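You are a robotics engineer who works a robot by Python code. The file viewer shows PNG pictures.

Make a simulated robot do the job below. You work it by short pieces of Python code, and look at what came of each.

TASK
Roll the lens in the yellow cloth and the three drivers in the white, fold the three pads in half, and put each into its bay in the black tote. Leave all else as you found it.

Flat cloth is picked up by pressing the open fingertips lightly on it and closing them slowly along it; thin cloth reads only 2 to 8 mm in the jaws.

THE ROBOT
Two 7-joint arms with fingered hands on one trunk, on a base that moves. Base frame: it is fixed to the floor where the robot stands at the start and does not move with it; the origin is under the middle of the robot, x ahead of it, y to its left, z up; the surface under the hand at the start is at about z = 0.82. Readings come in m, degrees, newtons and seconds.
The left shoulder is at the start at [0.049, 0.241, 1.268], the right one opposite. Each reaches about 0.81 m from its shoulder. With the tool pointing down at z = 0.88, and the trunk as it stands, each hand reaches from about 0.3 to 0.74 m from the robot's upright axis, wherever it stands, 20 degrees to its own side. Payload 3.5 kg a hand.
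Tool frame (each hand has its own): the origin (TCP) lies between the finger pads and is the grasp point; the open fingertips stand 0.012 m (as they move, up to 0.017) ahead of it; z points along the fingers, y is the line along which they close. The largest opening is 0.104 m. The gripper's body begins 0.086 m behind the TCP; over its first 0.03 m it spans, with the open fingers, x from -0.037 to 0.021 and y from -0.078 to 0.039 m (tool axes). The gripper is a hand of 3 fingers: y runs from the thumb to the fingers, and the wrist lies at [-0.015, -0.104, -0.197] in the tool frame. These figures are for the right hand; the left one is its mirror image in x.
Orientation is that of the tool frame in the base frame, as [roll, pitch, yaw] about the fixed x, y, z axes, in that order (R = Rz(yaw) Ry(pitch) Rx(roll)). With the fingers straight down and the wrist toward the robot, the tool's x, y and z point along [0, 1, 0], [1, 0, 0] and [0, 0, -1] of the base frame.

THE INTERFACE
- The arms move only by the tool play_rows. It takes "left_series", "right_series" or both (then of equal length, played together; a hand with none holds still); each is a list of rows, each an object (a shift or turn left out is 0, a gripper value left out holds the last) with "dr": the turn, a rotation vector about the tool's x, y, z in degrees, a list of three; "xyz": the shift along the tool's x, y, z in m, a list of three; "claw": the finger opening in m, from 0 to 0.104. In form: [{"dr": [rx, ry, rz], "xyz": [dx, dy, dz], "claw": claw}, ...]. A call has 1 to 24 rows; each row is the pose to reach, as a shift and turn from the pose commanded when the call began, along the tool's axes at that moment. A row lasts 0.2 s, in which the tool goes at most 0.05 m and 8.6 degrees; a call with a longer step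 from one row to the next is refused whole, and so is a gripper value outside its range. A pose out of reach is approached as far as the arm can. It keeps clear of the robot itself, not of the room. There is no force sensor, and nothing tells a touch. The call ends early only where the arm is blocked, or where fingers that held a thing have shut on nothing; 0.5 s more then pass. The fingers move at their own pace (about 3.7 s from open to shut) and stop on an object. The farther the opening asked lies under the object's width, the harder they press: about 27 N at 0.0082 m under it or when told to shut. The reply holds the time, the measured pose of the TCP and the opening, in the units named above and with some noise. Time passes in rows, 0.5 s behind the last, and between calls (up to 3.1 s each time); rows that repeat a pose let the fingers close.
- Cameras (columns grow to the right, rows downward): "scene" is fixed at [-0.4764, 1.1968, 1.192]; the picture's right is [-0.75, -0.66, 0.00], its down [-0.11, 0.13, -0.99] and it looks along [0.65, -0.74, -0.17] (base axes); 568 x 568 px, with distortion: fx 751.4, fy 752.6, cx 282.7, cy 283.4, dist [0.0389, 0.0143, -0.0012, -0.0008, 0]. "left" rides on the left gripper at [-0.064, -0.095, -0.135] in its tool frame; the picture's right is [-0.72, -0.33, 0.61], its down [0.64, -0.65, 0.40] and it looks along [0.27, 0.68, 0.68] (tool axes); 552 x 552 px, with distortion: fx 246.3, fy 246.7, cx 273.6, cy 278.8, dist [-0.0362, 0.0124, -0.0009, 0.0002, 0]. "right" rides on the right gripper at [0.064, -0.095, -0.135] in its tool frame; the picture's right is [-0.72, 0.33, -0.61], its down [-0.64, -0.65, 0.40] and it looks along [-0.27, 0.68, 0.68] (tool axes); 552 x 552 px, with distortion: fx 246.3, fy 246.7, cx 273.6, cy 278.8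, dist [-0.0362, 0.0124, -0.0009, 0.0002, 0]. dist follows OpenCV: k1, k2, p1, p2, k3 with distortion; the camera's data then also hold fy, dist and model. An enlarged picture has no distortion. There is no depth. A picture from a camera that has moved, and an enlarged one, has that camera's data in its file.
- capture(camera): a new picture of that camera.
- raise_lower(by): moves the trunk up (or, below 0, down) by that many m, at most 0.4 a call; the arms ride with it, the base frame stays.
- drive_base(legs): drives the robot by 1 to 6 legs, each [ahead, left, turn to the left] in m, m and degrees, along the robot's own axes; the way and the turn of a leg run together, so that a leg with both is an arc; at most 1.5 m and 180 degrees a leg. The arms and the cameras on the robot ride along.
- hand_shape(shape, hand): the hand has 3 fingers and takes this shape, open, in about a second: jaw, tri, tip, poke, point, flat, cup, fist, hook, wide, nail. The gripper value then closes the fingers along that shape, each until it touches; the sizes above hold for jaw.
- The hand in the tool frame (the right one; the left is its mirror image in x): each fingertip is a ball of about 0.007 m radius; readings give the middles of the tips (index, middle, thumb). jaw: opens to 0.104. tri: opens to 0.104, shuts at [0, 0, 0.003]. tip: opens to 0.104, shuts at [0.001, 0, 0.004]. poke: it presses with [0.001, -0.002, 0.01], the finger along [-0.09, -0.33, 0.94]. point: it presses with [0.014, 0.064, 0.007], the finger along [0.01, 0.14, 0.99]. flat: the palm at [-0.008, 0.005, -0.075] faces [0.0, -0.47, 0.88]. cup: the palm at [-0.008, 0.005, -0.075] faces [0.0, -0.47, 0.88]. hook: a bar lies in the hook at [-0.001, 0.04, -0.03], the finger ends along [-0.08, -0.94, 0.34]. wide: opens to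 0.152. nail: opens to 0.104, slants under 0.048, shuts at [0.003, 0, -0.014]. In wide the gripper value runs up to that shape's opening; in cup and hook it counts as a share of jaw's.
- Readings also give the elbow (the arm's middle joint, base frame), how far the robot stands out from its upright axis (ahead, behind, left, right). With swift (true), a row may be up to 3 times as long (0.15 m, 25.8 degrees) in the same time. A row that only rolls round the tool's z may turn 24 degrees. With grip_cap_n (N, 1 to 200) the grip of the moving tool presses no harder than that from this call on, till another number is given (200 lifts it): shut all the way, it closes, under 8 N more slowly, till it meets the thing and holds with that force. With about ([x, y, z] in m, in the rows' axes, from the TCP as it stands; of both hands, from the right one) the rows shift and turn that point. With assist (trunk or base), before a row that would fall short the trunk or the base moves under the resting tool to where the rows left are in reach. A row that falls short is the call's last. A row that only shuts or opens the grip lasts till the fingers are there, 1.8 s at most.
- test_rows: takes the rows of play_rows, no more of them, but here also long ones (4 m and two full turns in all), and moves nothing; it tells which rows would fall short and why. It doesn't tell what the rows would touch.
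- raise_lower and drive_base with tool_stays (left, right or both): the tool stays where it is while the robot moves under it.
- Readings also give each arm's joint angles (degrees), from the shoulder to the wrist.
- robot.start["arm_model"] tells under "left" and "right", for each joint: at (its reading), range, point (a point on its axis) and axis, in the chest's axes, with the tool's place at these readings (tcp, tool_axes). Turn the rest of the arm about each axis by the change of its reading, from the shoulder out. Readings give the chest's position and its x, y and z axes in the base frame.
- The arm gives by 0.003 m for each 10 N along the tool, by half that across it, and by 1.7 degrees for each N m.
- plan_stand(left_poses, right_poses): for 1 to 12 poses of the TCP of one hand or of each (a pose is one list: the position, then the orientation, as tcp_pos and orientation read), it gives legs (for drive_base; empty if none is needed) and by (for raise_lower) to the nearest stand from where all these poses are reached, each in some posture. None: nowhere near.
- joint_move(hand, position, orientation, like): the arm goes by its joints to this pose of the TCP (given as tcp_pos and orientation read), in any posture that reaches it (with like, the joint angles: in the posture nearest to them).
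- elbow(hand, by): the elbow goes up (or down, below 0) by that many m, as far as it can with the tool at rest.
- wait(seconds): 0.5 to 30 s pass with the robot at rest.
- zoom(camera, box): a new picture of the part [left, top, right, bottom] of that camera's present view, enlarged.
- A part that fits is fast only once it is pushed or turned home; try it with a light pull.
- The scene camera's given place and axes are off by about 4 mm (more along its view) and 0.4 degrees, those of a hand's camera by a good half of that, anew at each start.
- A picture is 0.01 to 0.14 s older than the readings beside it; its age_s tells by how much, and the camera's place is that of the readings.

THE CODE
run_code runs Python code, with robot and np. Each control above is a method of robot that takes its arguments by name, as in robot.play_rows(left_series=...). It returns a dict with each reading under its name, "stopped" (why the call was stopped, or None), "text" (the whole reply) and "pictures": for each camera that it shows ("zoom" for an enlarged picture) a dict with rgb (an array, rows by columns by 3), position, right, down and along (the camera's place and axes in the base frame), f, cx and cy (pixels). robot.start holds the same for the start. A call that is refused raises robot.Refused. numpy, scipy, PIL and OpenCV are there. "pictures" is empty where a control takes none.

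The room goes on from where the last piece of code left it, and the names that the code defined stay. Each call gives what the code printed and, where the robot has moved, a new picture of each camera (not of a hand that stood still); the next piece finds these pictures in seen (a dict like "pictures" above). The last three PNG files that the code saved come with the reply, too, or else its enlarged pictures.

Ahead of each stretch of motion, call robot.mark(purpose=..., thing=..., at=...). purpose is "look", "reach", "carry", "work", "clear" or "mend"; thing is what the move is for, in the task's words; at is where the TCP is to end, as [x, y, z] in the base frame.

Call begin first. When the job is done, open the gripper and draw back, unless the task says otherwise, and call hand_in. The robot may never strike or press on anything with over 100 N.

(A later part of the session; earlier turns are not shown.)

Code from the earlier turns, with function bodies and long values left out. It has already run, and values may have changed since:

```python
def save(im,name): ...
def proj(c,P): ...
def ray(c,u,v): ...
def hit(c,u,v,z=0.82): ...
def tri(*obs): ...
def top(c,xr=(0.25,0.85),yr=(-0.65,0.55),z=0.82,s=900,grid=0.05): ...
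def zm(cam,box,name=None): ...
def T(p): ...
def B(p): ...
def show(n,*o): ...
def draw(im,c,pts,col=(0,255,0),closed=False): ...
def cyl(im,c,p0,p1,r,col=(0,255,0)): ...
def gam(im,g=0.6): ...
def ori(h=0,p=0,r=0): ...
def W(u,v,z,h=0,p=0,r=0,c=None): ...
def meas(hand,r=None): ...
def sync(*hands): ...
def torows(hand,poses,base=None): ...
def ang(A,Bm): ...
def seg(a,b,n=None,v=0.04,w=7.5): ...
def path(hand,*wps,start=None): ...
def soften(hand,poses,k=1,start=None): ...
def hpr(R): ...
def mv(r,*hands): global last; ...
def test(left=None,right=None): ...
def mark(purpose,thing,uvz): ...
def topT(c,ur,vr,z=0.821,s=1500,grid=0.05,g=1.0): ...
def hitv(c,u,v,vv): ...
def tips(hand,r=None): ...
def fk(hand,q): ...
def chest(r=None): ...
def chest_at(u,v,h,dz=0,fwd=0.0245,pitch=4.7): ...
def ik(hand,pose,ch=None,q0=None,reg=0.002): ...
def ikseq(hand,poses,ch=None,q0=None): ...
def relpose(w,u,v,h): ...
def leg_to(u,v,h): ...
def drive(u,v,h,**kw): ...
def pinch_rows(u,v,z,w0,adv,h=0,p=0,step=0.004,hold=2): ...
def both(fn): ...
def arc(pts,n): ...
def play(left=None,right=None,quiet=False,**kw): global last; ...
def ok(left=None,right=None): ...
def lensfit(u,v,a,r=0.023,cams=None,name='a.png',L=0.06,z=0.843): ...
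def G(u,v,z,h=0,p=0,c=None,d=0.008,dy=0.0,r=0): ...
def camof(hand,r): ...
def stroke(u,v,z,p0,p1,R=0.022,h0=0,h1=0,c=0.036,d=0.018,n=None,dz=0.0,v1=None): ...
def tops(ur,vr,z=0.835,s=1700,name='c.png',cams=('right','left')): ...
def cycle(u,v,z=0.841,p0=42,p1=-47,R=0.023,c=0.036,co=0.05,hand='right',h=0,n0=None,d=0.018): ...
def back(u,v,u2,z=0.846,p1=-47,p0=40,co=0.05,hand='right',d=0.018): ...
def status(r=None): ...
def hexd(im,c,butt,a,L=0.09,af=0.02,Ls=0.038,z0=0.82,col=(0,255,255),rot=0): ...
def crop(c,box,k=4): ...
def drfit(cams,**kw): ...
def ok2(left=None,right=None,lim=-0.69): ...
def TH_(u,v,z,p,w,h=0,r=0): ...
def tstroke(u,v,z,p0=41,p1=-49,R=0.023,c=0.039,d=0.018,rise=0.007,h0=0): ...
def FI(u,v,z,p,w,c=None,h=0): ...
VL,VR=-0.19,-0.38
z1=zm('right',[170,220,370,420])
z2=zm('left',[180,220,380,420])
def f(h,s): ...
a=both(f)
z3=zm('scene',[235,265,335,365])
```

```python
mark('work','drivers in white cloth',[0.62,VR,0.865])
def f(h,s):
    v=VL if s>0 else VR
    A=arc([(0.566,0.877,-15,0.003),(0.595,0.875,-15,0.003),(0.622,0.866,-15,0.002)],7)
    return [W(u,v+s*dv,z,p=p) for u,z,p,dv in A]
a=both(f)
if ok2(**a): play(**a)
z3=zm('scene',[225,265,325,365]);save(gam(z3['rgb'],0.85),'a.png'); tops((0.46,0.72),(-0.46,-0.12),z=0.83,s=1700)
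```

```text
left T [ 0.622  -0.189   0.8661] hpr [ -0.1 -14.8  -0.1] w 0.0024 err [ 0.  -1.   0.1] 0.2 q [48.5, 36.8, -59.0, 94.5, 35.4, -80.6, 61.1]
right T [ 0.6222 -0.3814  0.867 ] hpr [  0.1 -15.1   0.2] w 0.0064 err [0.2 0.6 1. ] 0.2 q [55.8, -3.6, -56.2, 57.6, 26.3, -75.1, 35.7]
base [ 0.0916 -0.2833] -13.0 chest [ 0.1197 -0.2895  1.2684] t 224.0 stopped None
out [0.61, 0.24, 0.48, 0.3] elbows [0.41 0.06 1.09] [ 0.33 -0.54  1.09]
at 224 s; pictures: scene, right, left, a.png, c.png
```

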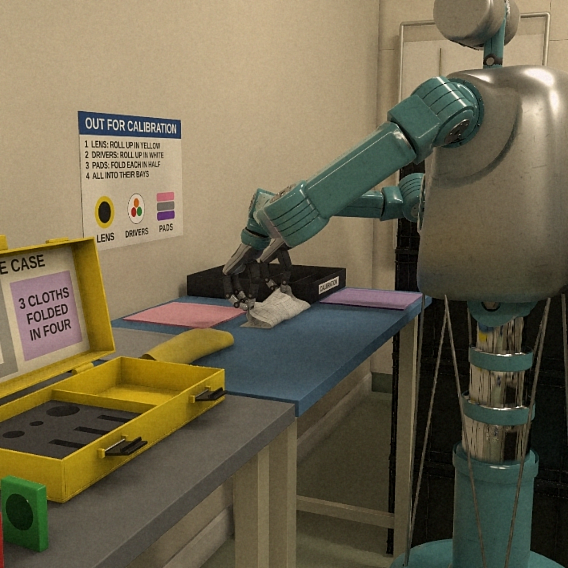

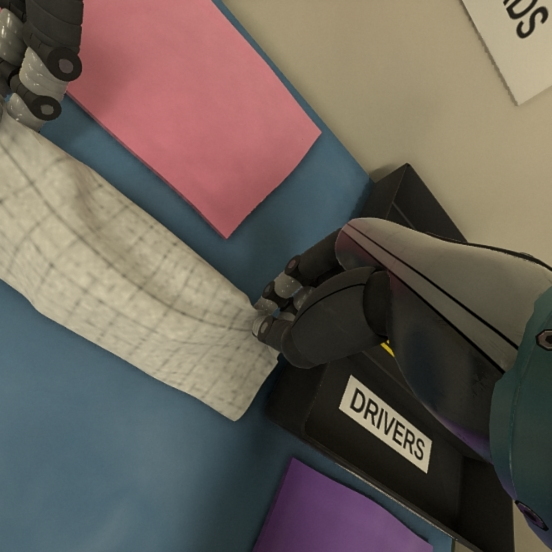

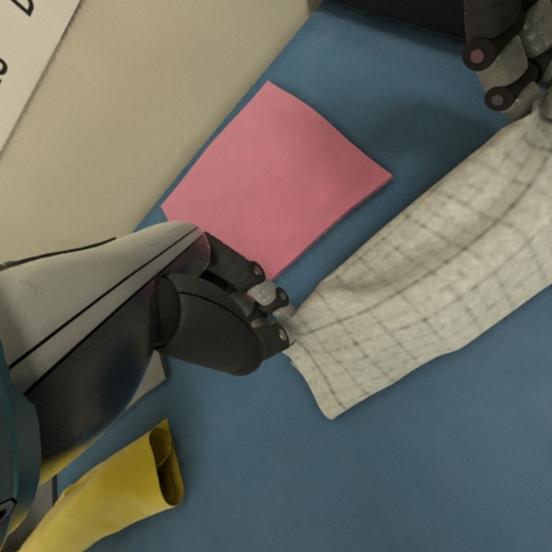

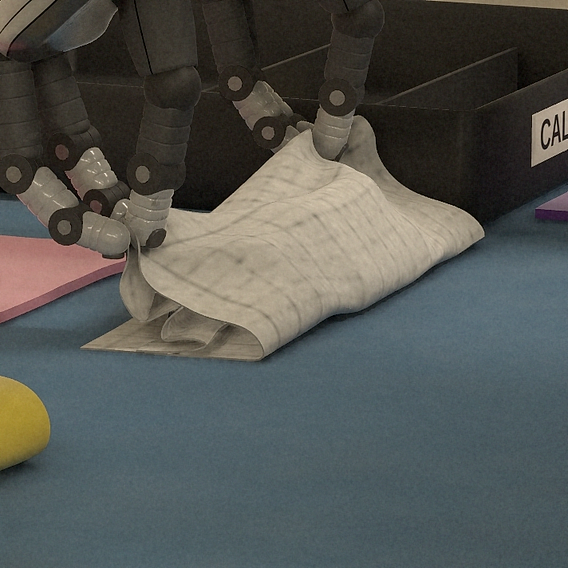

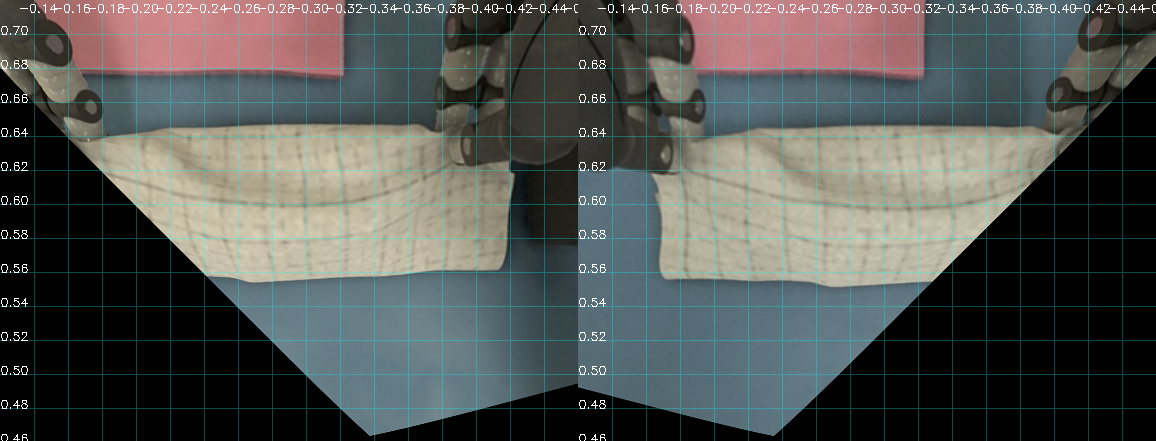

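```python
mark('work','drivers in white cloth',[0.64,VR,0.842])
def f(h,s):
    v=VL if s>0 else VR
    A=arc([(0.622,0.866,-15,0.002),(0.638,0.856,-16,0.001),(0.640,0.842,-17,0.0)],4)
    return [W(u,v+s*dv,z,p=p) for u,z,p,dv in A]
a=both(f)
if ok2(**a): play(**a,quiet=True)
mark('clear','drivers in white cloth',[0.63,VR,0.90])
a=both(lambda h,s:path(h,(W(0.645,VL if s>0 else VR,0.844,p=-17,c=0.026),4),(W(0.648,VL if s>0 else VR,0.875,p=-12,c=0.03),2),(W(0.62,VL if s>0 else VR,0.91,p=0,c=0.05),3)))
if ok2(**a): play(**a)
z3=zm('scene',[225,265,325,365]);save(gam(z3['rgb'],0.85),'a.png'); tops((0.50,0.94),(-0.46,-0.06),z=0.826,s=1400)
```

```text
left T [ 0.6204 -0.1902  0.9101] hpr [0.  0.2 0. ] w 0.0491 err [ 0.4 -0.2  0.1] 0.2 q [46.9, 41.8, -61.2, 110.5, 21.0, -82.8, 71.5]
right T [ 0.6203 -0.379   0.9109] hpr [0.1 0.2 0.2] w 0.0482 err [0.3 1.  0.9] 0.3 q [67.2, 10.4, -82.6, 81.5, 30.1, -68.9, 63.9]
base [ 0.0916 -0.2833] -13.0 chest [ 0.1197 -0.2895  1.2688] t 228.2 stopped None
out [0.61, 0.24, 0.5, 0.33] elbows [0.4  0.08 1.1 ] [ 0.34 -0.61  1.13]
at 228 s; pictures: scene, right, left, a.png, c.png
```

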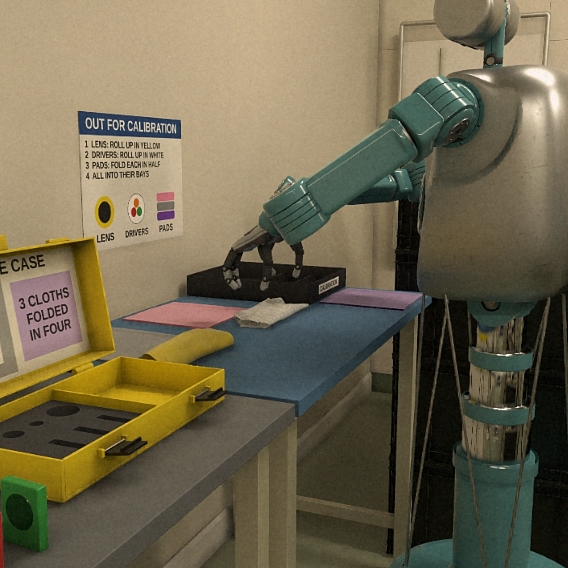

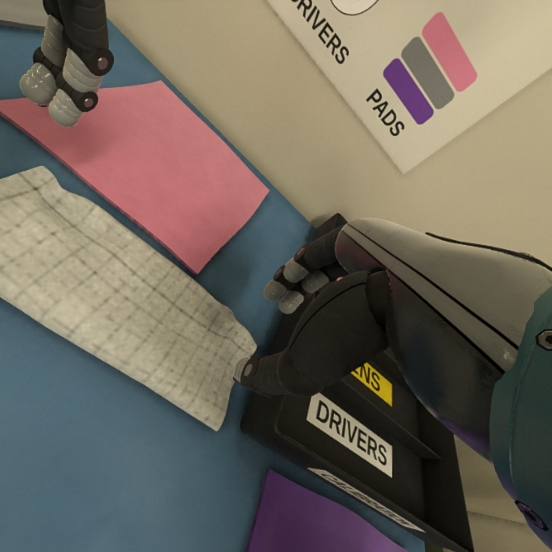

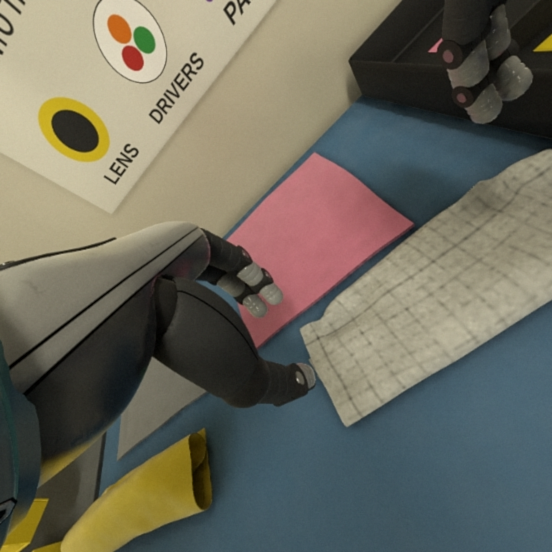

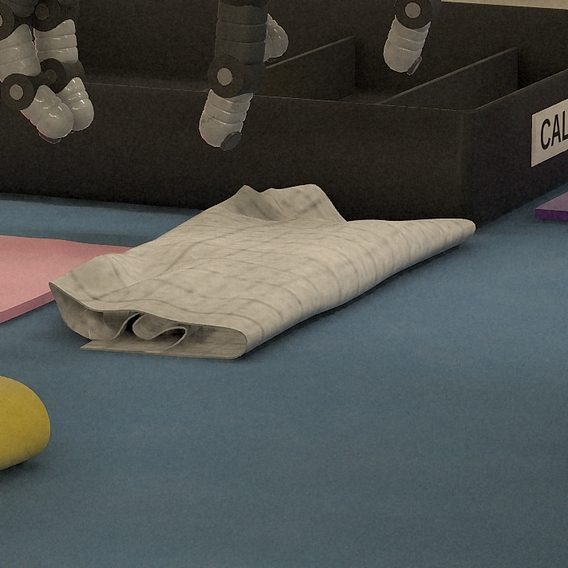

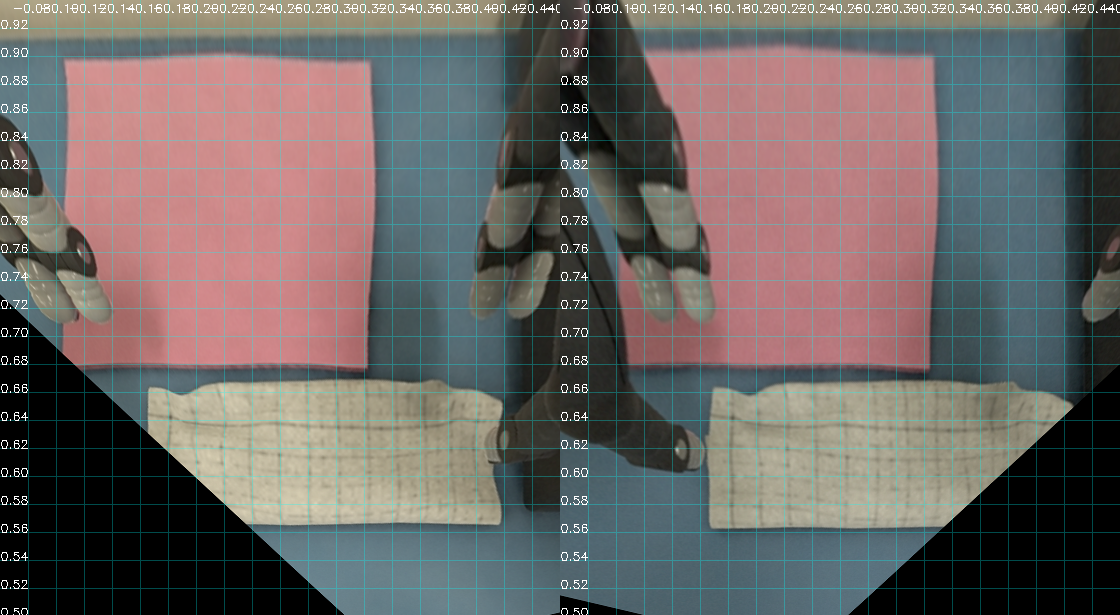

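```python
mark('mend','drivers in white cloth',[0.647,VR,0.837])
def f(h,s):
    v=VL-0.002 if s>0 else VR
    a=path(h,(W(0.643,v,0.865,c=0.042),2),(W(0.645,v,0.837,c=0.042),3))
    a+=[W(0.645+0.001*t,v,0.837,c=0.042*(1-t)) for t in np.arange(1,9)/8]
    return a+[a[-1]]*2
a=both(f)
if ok2(**a): play(**a,grip_cap_n=20)
print(T(tips('left')),T(tips('right')))
z3=zm('scene',[215,265,315,365]);save(gam(z3['rgb'],0.85),'a.png')
z1=zm('right',[170,220,370,420]);z2=zm('left',[180,220,380,420]); save(np.hstack([z1['rgb'],z2['rgb']]),'b.png')
```

```text
left T [ 0.6461 -0.192   0.8372] hpr [-0.1  0.1  0. ] w 0.0073 err [ 0.1 -0.   0.2] 0.1 q [43.4, 36.6, -62.9, 94.7, 15.7, -70.1, 70.1]
right T [ 0.6466 -0.379   0.8377] hpr [0.1 0.1 0.2] w 0.0064 err [0.6 1.  0.7] 0.2 q [62.0, 3.1, -83.6, 60.9, 27.0, -55.1, 59.7]
base [ 0.0916 -0.2833] -13.0 chest [ 0.1197 -0.2896  1.2688] t 232.7 stopped None
out [0.62, 0.24, 0.48, 0.3] elbows [0.39 0.06 1.07] [ 0.34 -0.57  1.11]
[[ 0.657  -0.1969  0.8339]
 [ 0.6542 -0.1822  0.835 ]
 [ 0.6451 -0.1927  0.8371]] [[ 0.6558 -0.3717  0.8333]
 [ 0.6557 -0.3901  0.8355]
 [ 0.6454 -0.3794  0.8371]]
at 233 s; pictures: scene, right, left, a.png, b.png
```

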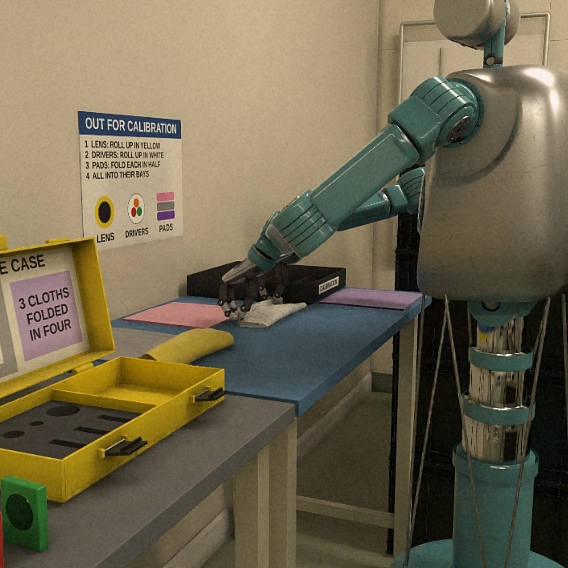

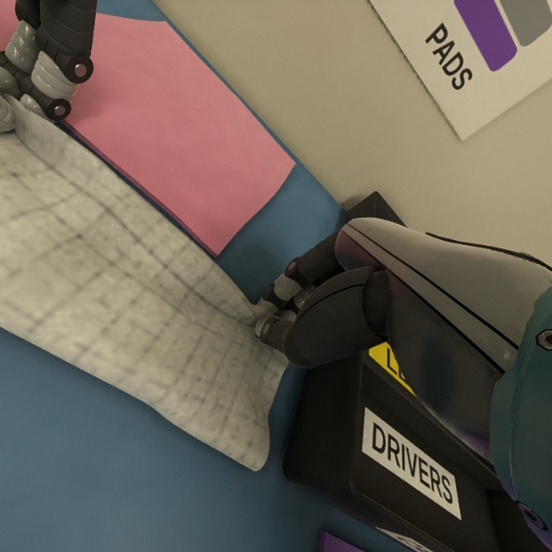

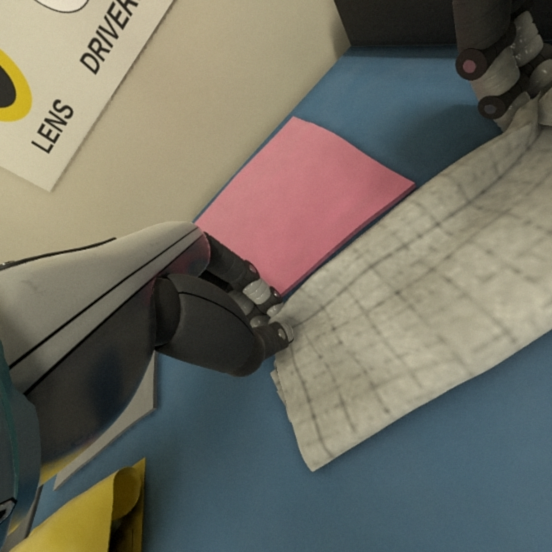

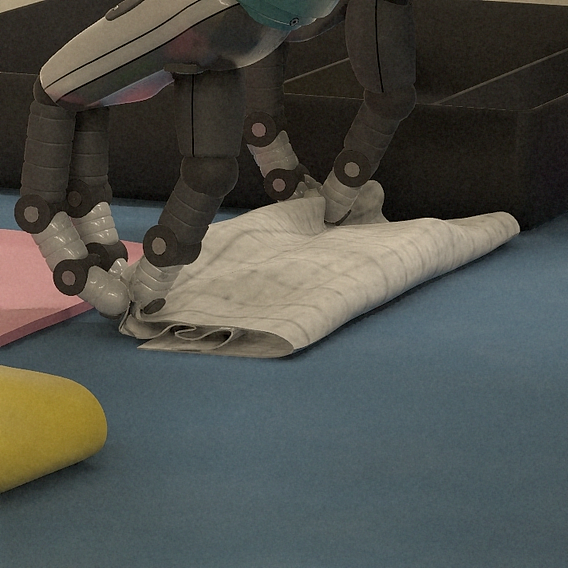

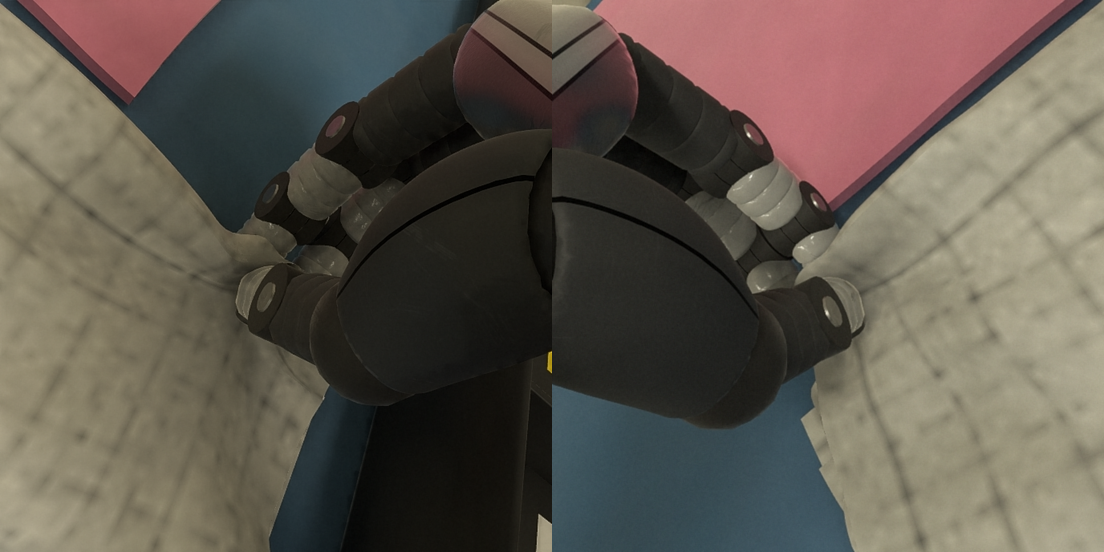

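```python
mark('mend','drivers in white cloth',[0.555,VR,0.885])
def f(h,s):
    v=VL-0.002 if s>0 else VR
    A=arc([(0.646,0.837,0,0),(0.635,0.865,0,0.001),(0.598,0.884,0,0.002),(0.555,0.885,0,0.002)],11)
    return [W(u,v+s*dv,z,p=p) for u,z,p,dv in A]
a=both(f)
if ok2(**a): play(**a)
z3=zm('scene',[225,255,335,365]);save(gam(z3['rgb'],0.85),'a.png'); tops((0.46,0.72),(-0.46,-0.12),z=0.83,s=1700)
```

```text
left T [ 0.5557 -0.1897  0.8847] hpr [0.  0.1 0. ] w 0.006 err [ 0.7  0.3 -0.3] 0.1 q [38.7, 43.8, -63.3, 120.7, 13.0, -86.7, 78.0]
right T [ 0.5553 -0.3812  0.8858] hpr [ 0.1 -0.1  0. ] w 0.0059 err [0.3 0.8 0.8] 0.1 q [61.8, 16.6, -85.4, 96.5, 23.4, -74.6, 71.5]
base [ 0.0916 -0.2833] -13.0 chest [ 0.12   -0.2893  1.268 ] t 235.5 stopped None
out [0.53, 0.24, 0.5, 0.36] elbows [0.37 0.09 1.08] [ 0.32 -0.64  1.11]
at 236 s; pictures: scene, right, left, a.png, c.png
```

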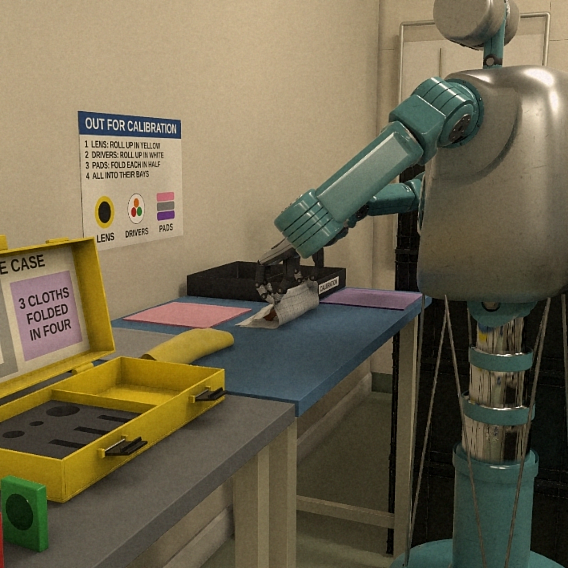

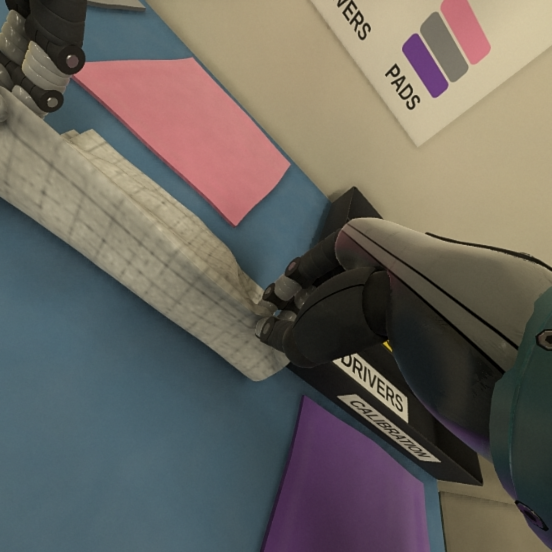

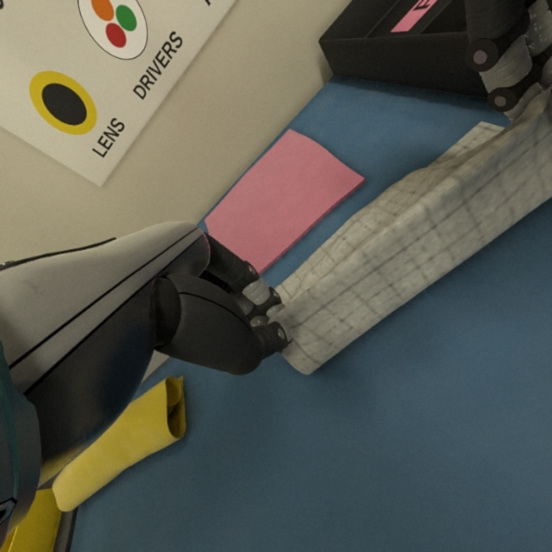

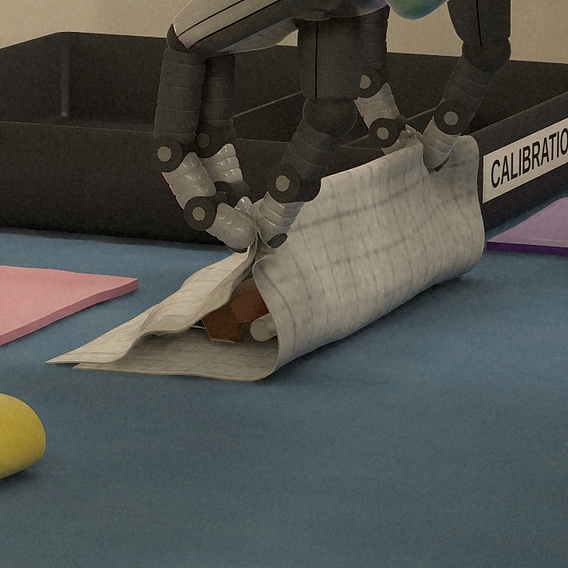

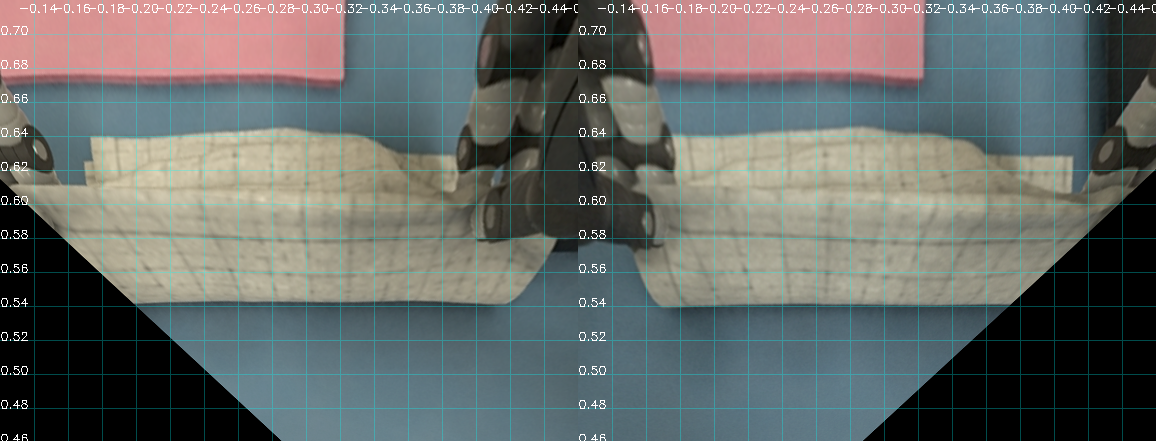

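```python
mark('mend','drivers in white cloth',[0.478,VR,0.84])
def f(h,s):
    v=VL-0.002 if s>0 else VR
    A=arc([(0.555,0.885,0,0.002),(0.51,0.873,2,0.002),(0.482,0.852,4,0.001),(0.476,0.840,5,0.001)],8)
    a=[W(u,v+s*dv,z,p=p) for u,z,p,dv in A]
    return a+path(h,(W(0.474,v,0.841,p=5,c=0.03),5),(W(0.48,v,0.88,p=8,c=0.05),3),start=a[-1])
a=both(f)
if ok2(**a): play(**a)
z3=zm('scene',[235,265,345,375]);save(gam(z3['rgb'],0.85),'a.png'); tops((0.42,0.70),(-0.46,-0.12),z=0.826,s=1700)
```

```text
left T [ 0.48   -0.1918  0.88  ] hpr [-0.1  7.7  0.1] w 0.0489 err [0.  0.2 0. ] 0.3 q [30.0, 44.2, -72.7, 133.2, -8.2, -95.1, 87.0]
right T [ 0.4807 -0.3792  0.8806] hpr [-0.   8.  -0.1] w 0.048 err [0.7 0.8 0.6] 0.1 q [54.6, 22.6, -91.9, 115.1, 4.5, -83.4, 82.8]
base [ 0.0916 -0.2833] -13.0 chest [ 0.1199 -0.2895  1.2679] t 239.9 stopped None
out [0.46, 0.24, 0.5, 0.38] elbows [0.34 0.1  1.06] [ 0.28 -0.66  1.08]
at 240 s; pictures: scene, right, left, a.png, c.png
```

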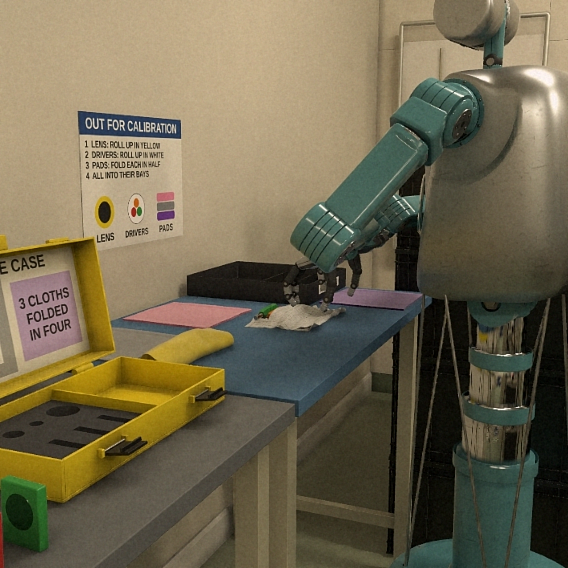

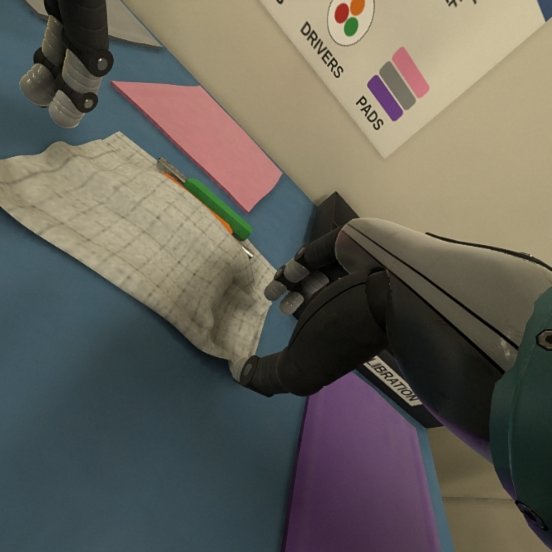

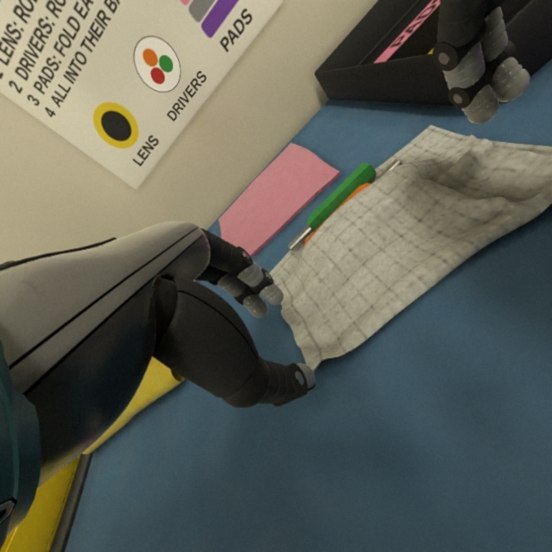

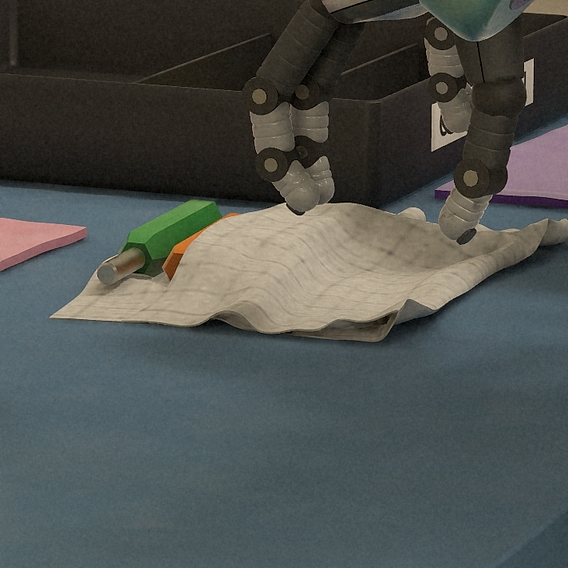

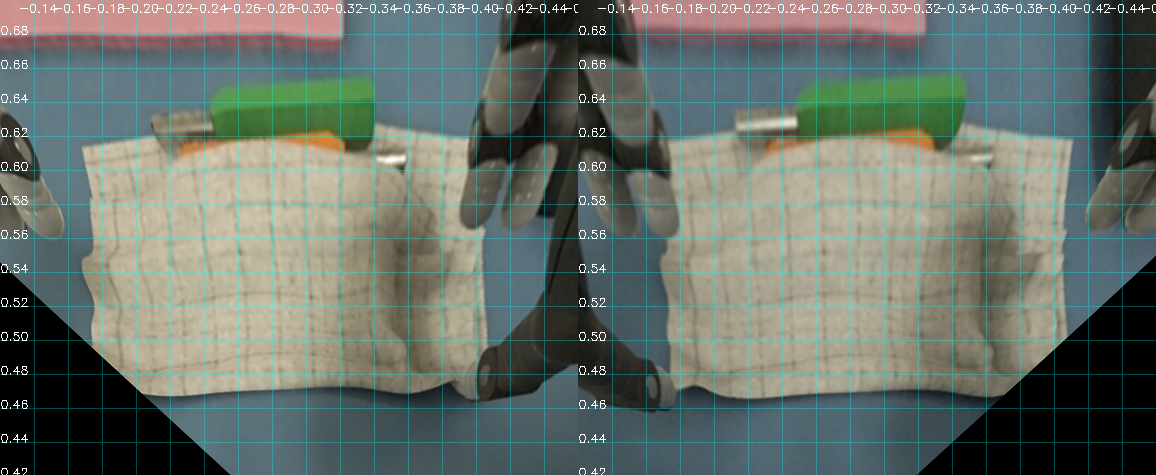

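```python
mark('mend','white cloth',[0.575,VR,0.84])
mv(robot.elbow(hand='right',by=-0.08),'right')
drive(0.05,-0.285,0,tool_stays='both')
def f(h,s):
    v,u0=(-0.192,0.566) if s>0 else (-0.386,0.547)
    return soften(h,path(h,(TH_(u0-0.004,v,0.862,16,0.05),4),(TH_(u0,v,0.838,16,0.05),2),(TH_(u0,v,0.8295,16,0.05),2)))
a=both(f)
if ok2(**a): play(**a)
z1=zm('right',[150,220,350,420]);z2=zm('left',[200,220,400,420]); save(np.hstack([z1['rgb'],z2['rgb']]),'b.png')
```

```text
left T [ 0.4801 -0.1919  0.8798] hpr [-0.1  7.8  0.1] w 0.0489 err [ 0.1  0.1 -0.2] 0.2 q [30.0, 44.2, -72.7, 133.0, -8.3, -95.0, 87.1]
right T [ 0.4805 -0.3791  0.8803] hpr [ 0.   7.8 -0.1] w 0.0482 err [0. 0. 0.] 0.0 q [30.3, 18.2, -66.4, 115.0, -6.5, -82.8, 57.7]
base [ 0.0916 -0.2833] -13.0 chest [ 0.1196 -0.2893  1.2685] t 241.1 stopped None
out [0.46, 0.24, 0.5, 0.37] elbows [0.34 0.1  1.06] [ 0.2  -0.63  1.01]
leg [-0.04117399773019873, -0.006452161621894802, 13.0]
left T [ 0.4809 -0.1923  0.8799] hpr [-0.3  8.   0.1] w 0.0489 err [0. 0. 0.] 0.0 q [40.3, 31.2, -72.9, 117.4, -0.4, -84.8, 75.2]
right T [ 0.4804 -0.3799  0.8809] hpr [-0.2  7.9  0.1] w 0.0482 err [0. 0. 0.] 0.0 q [27.2, 26.7, -57.8, 118.0, -5.9, -84.2, 62.3]
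base [ 0.0504 -0.2837] 0.1 chest [ 0.0791 -0.2845  1.268 ] t 243.8 stopped None
out [0.49, 0.24, 0.44, 0.42] elbows [0.26 0.09 1.05] [ 0.22 -0.64  1.01]
left T [ 0.5961 -0.1918  0.8419] hpr [-0.1 15.8 -0.1] w 0.0489 err [-0.2  0.2  0.1] 0.2 q [44.4, 23.8, -71.7, 89.6, -6.0, -62.9, 75.8]
right T [ 0.5768 -0.3853  0.8422] hpr [ 0.1 15.8  0.2] w 0.0482 err [-0.5  0.7  0.4] 0.3 q [32.0, 22.4, -57.2, 94.9, -11.4, -63.3, 64.7]
base [ 0.0503 -0.2836] 0.1 chest [ 0.0791 -0.2845  1.2683] t 245.9 stopped None
out [0.6, 0.24, 0.41, 0.41] elbows [0.29 0.05 1.05] [ 0.25 -0.62  1.02]
at 246 s; pictures: scene, right, left, b.png
```

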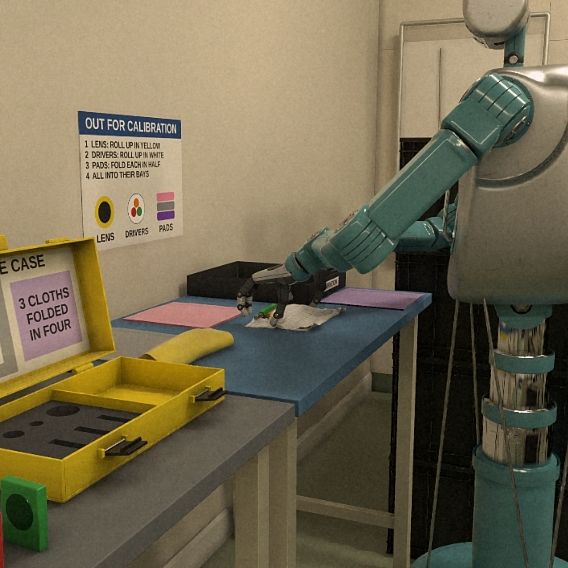

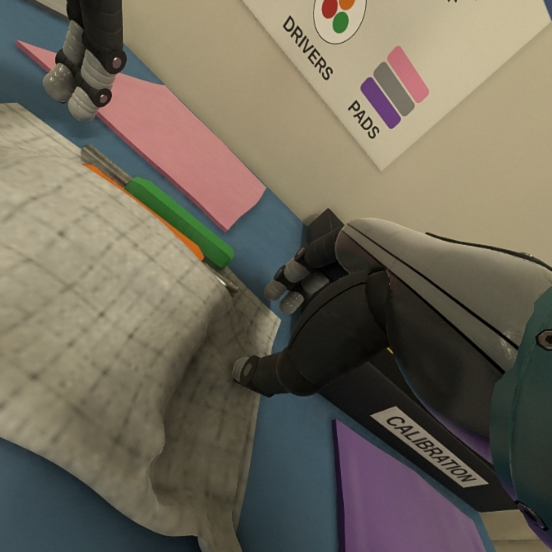

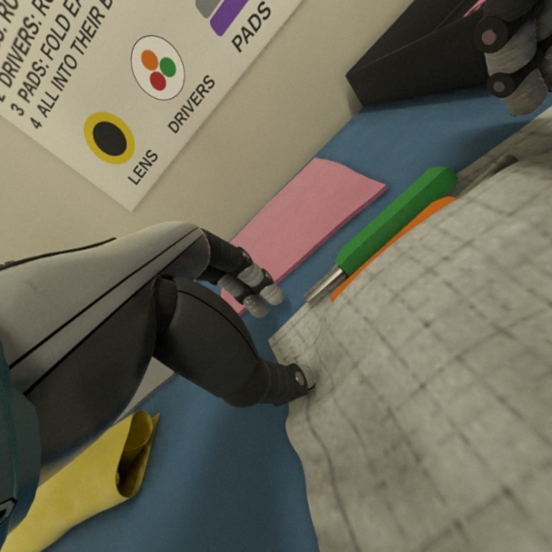

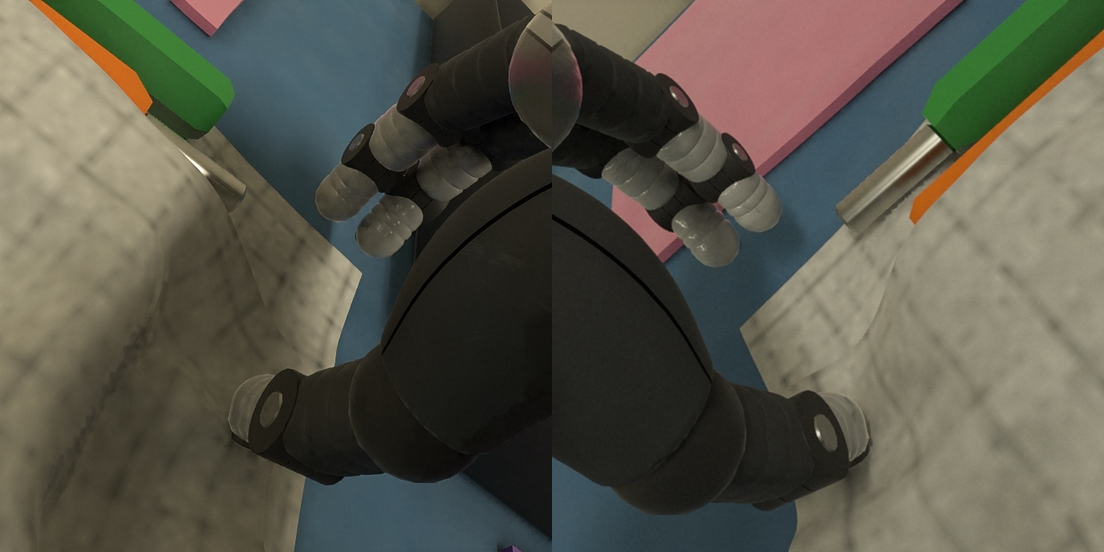

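```python
import inspect
status()
cs={k:robot.capture(camera=k)['pictures'][k] for k in ('scene','left','right')}
save(np.hstack([cs['left']['rgb'],cs['right']['rgb']]),'a.png')
zm('scene',[215,245,375,405],'b.png')
tops((0.30,0.70),(-0.48,-0.10),z=0.825,s=1500,name='c.png',cams=('left','right'))
```

```text
left T [ 0.5961 -0.1918  0.8419] hpr [-0.1 15.8 -0.1] w 0.0489 err [-0.2  0.2  0.1] 0.2 q [44.4, 23.8, -71.7, 89.6, -6.0, -62.9, 75.8]
right T [ 0.5768 -0.3853  0.8422] hpr [ 0.1 15.8  0.2] w 0.0482 err [-0.5  0.7  0.4] 0.3 q [32.0, 22.4, -57.2, 94.9, -11.4, -63.3, 64.7]
base [ 0.0503 -0.2836] 0.1 chest [ 0.0791 -0.2845  1.2683] t 245.9 stopped None
out [0.6, 0.24, 0.41, 0.41] elbows [0.29 0.05 1.05] [ 0.25 -0.62  1.02]
at 246 s; pictures: a.png, b.png, c.png
```

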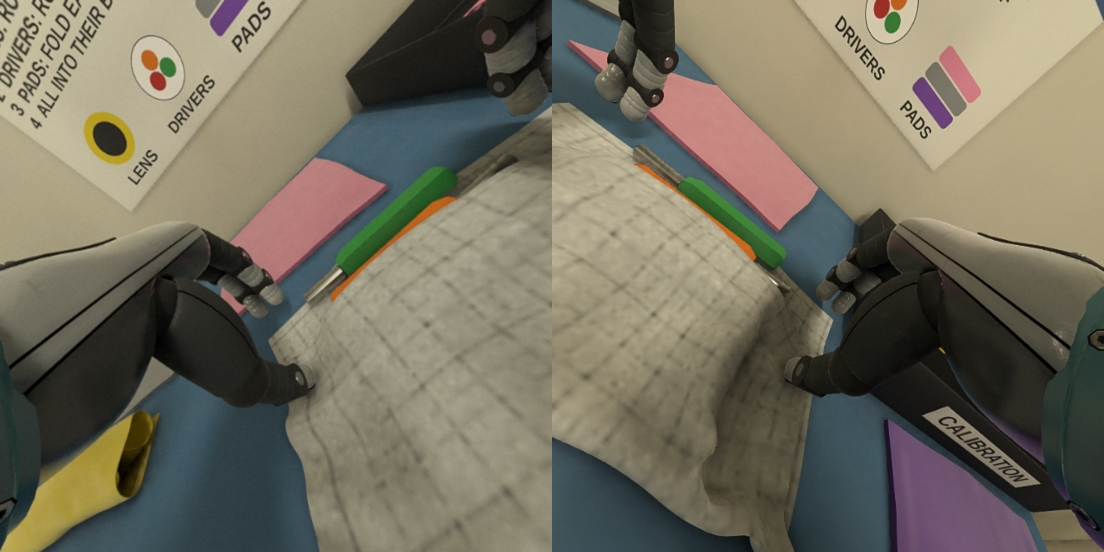

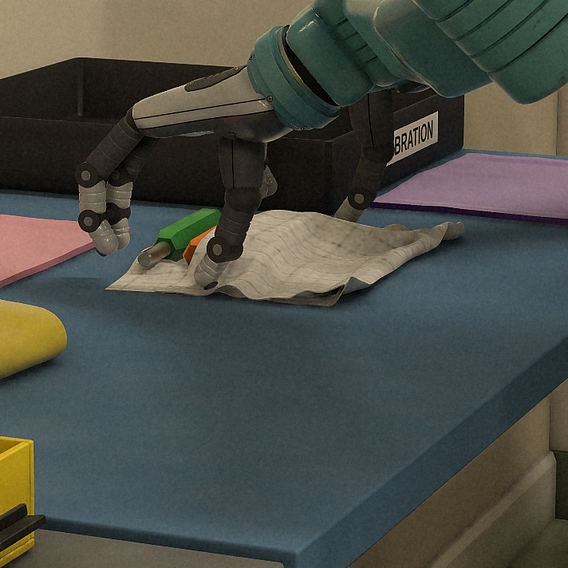

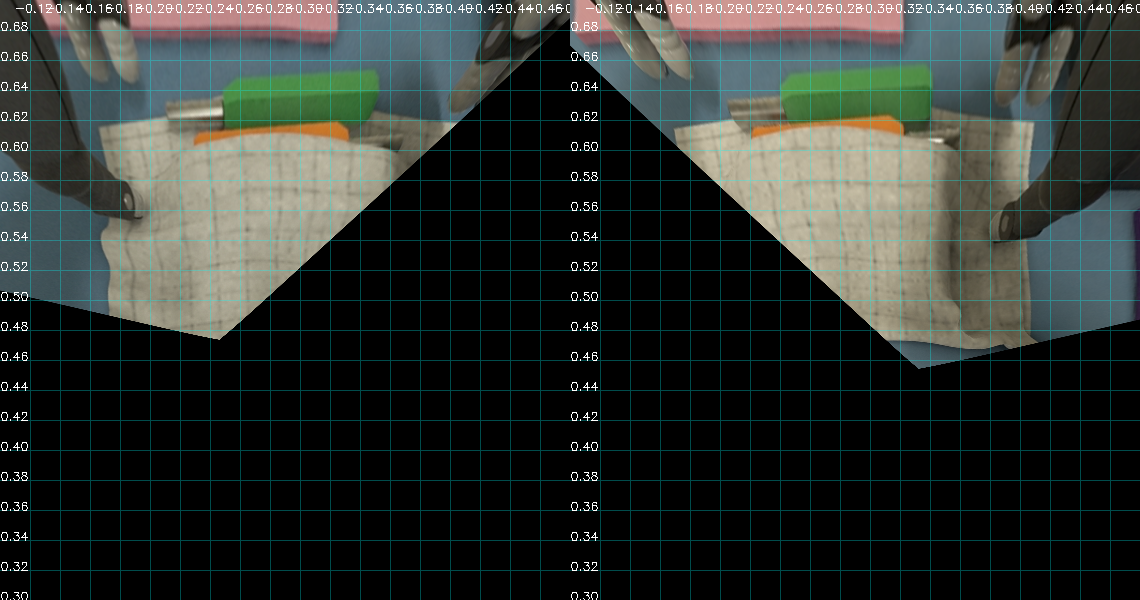

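```python
mark('mend','white cloth',[0.53,-0.192,0.84])
L=path('left',(TH_(0.564,-0.192,0.8277,16,0.05),1),(TH_(0.500,-0.192,0.8277,16,0.05),6))
R=path('right',(TH_(0.545,-0.386,0.8277,16,0.05),1),(TH_(0.485,-0.386,0.8277,16,0.05),6))
if ok2(left=L,right=R): play(left=L,right=R)
zm('scene',[215,245,375,405],'b.png')
tops((0.36,0.70),(-0.48,-0.10),z=0.825,s=1500,name='c.png',cams=('left','right'))
```

```text
left T [ 0.5307 -0.1924  0.8418] hpr [-0.1 15.9 -0.1] w 0.0498 err [ 0.4 -0.4  1.8] 0.2 q [38.5, 28.4, -74.0, 103.4, -11.6, -71.4, 79.3]
right T [ 0.5151 -0.3852  0.8411] hpr [ 0.1 15.8  0.2] w 0.0496 err [-0.2  0.8  1.1] 0.3 q [24.3, 26.1, -58.5, 107.0, -17.1, -69.2, 67.1]
base [ 0.0503 -0.2836] 0.1 chest [ 0.0791 -0.2845  1.2677] t 247.7 stopped None
out [0.54, 0.24, 0.42, 0.42] elbows [0.26 0.08 1.04] [ 0.21 -0.64  1.01]
at 248 s; pictures: scene, right, left, b.png, c.png
```

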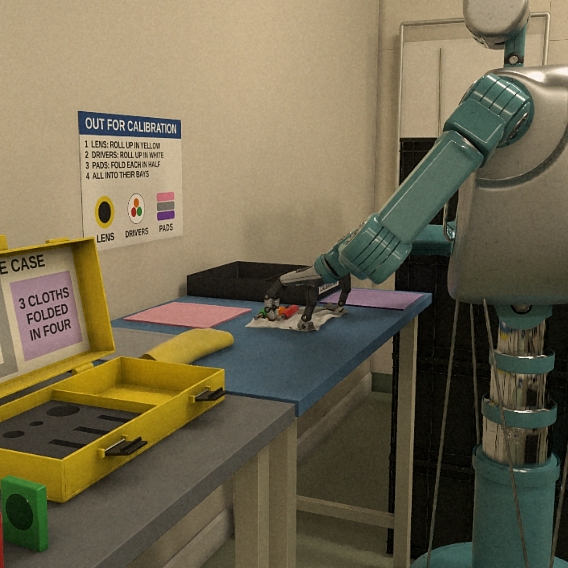

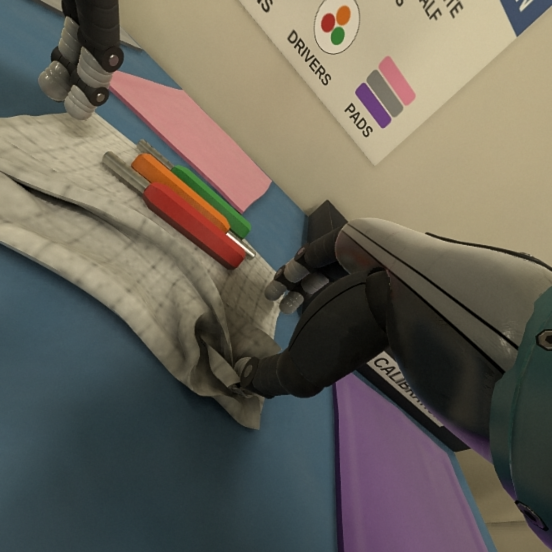

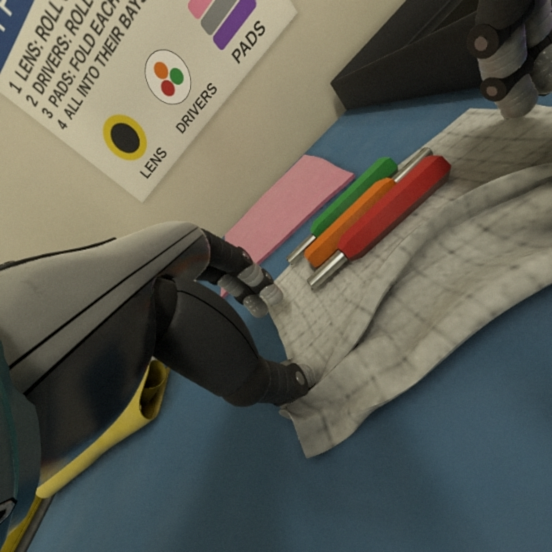

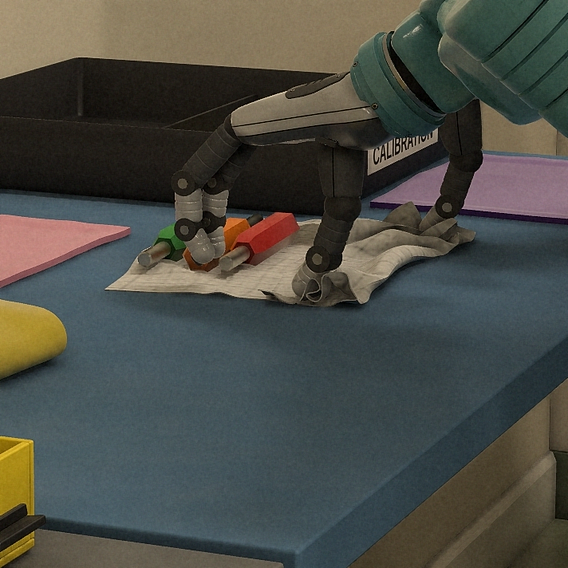

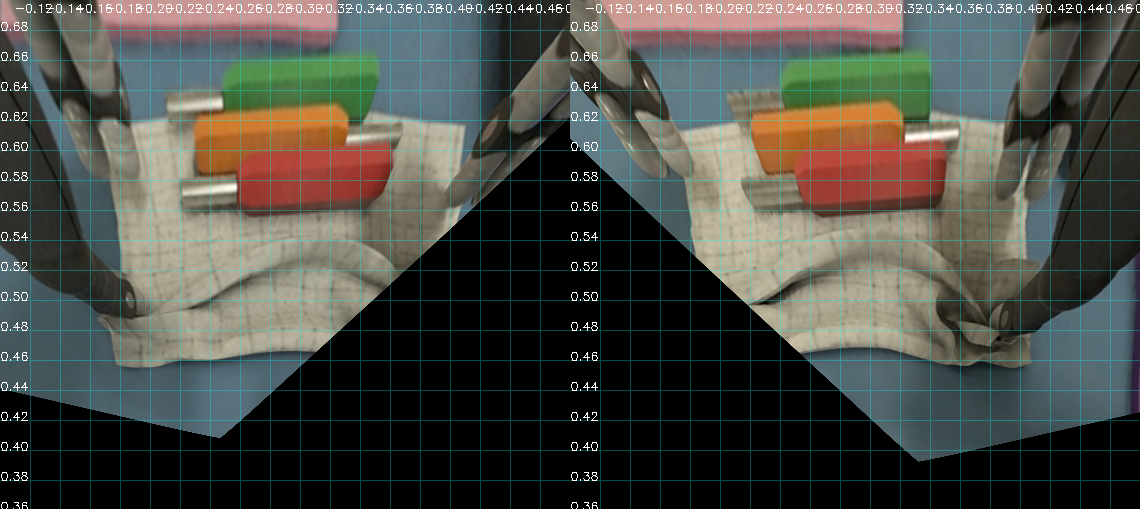

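```python
mark('mend','white cloth',[0.44,-0.19,0.84])
L=path('left',(TH_(0.410,-0.189,0.8280,16,0.05),7))
R=path('right',(TH_(0.400,-0.387,0.8280,16,0.05),7))
if ok2(left=L,right=R): play(left=L,right=R)
zm('scene',[235,245,415,425],'b.png')
tops((0.30,0.70),(-0.48,-0.10),z=0.825,s=1500,name='c.png',cams=('left','right'))
```

```text
left T [ 0.4403 -0.1889  0.8422] hpr [-0.1 15.9 -0.1] w 0.05 err [-0.   0.1  1.9] 0.2 q [29.8, 33.1, -78.3, 118.3, -21.3, -81.2, 82.7]
right T [ 0.4301 -0.3871  0.8411] hpr [ 0.1 15.8  0.2] w 0.0505 err [-0.1 -0.1  0.8] 0.3 q [14.2, 30.6, -62.5, 120.1, -26.9, -75.8, 70.9]
base [ 0.0503 -0.2836] 0.1 chest [ 0.0793 -0.2845  1.2676] t 249.5 stopped None
out [0.45, 0.24, 0.45, 0.44] elbows [0.22 0.1  1.02] [ 0.16 -0.66  1.  ]
at 250 s; pictures: scene, right, left, b.png, c.png
```

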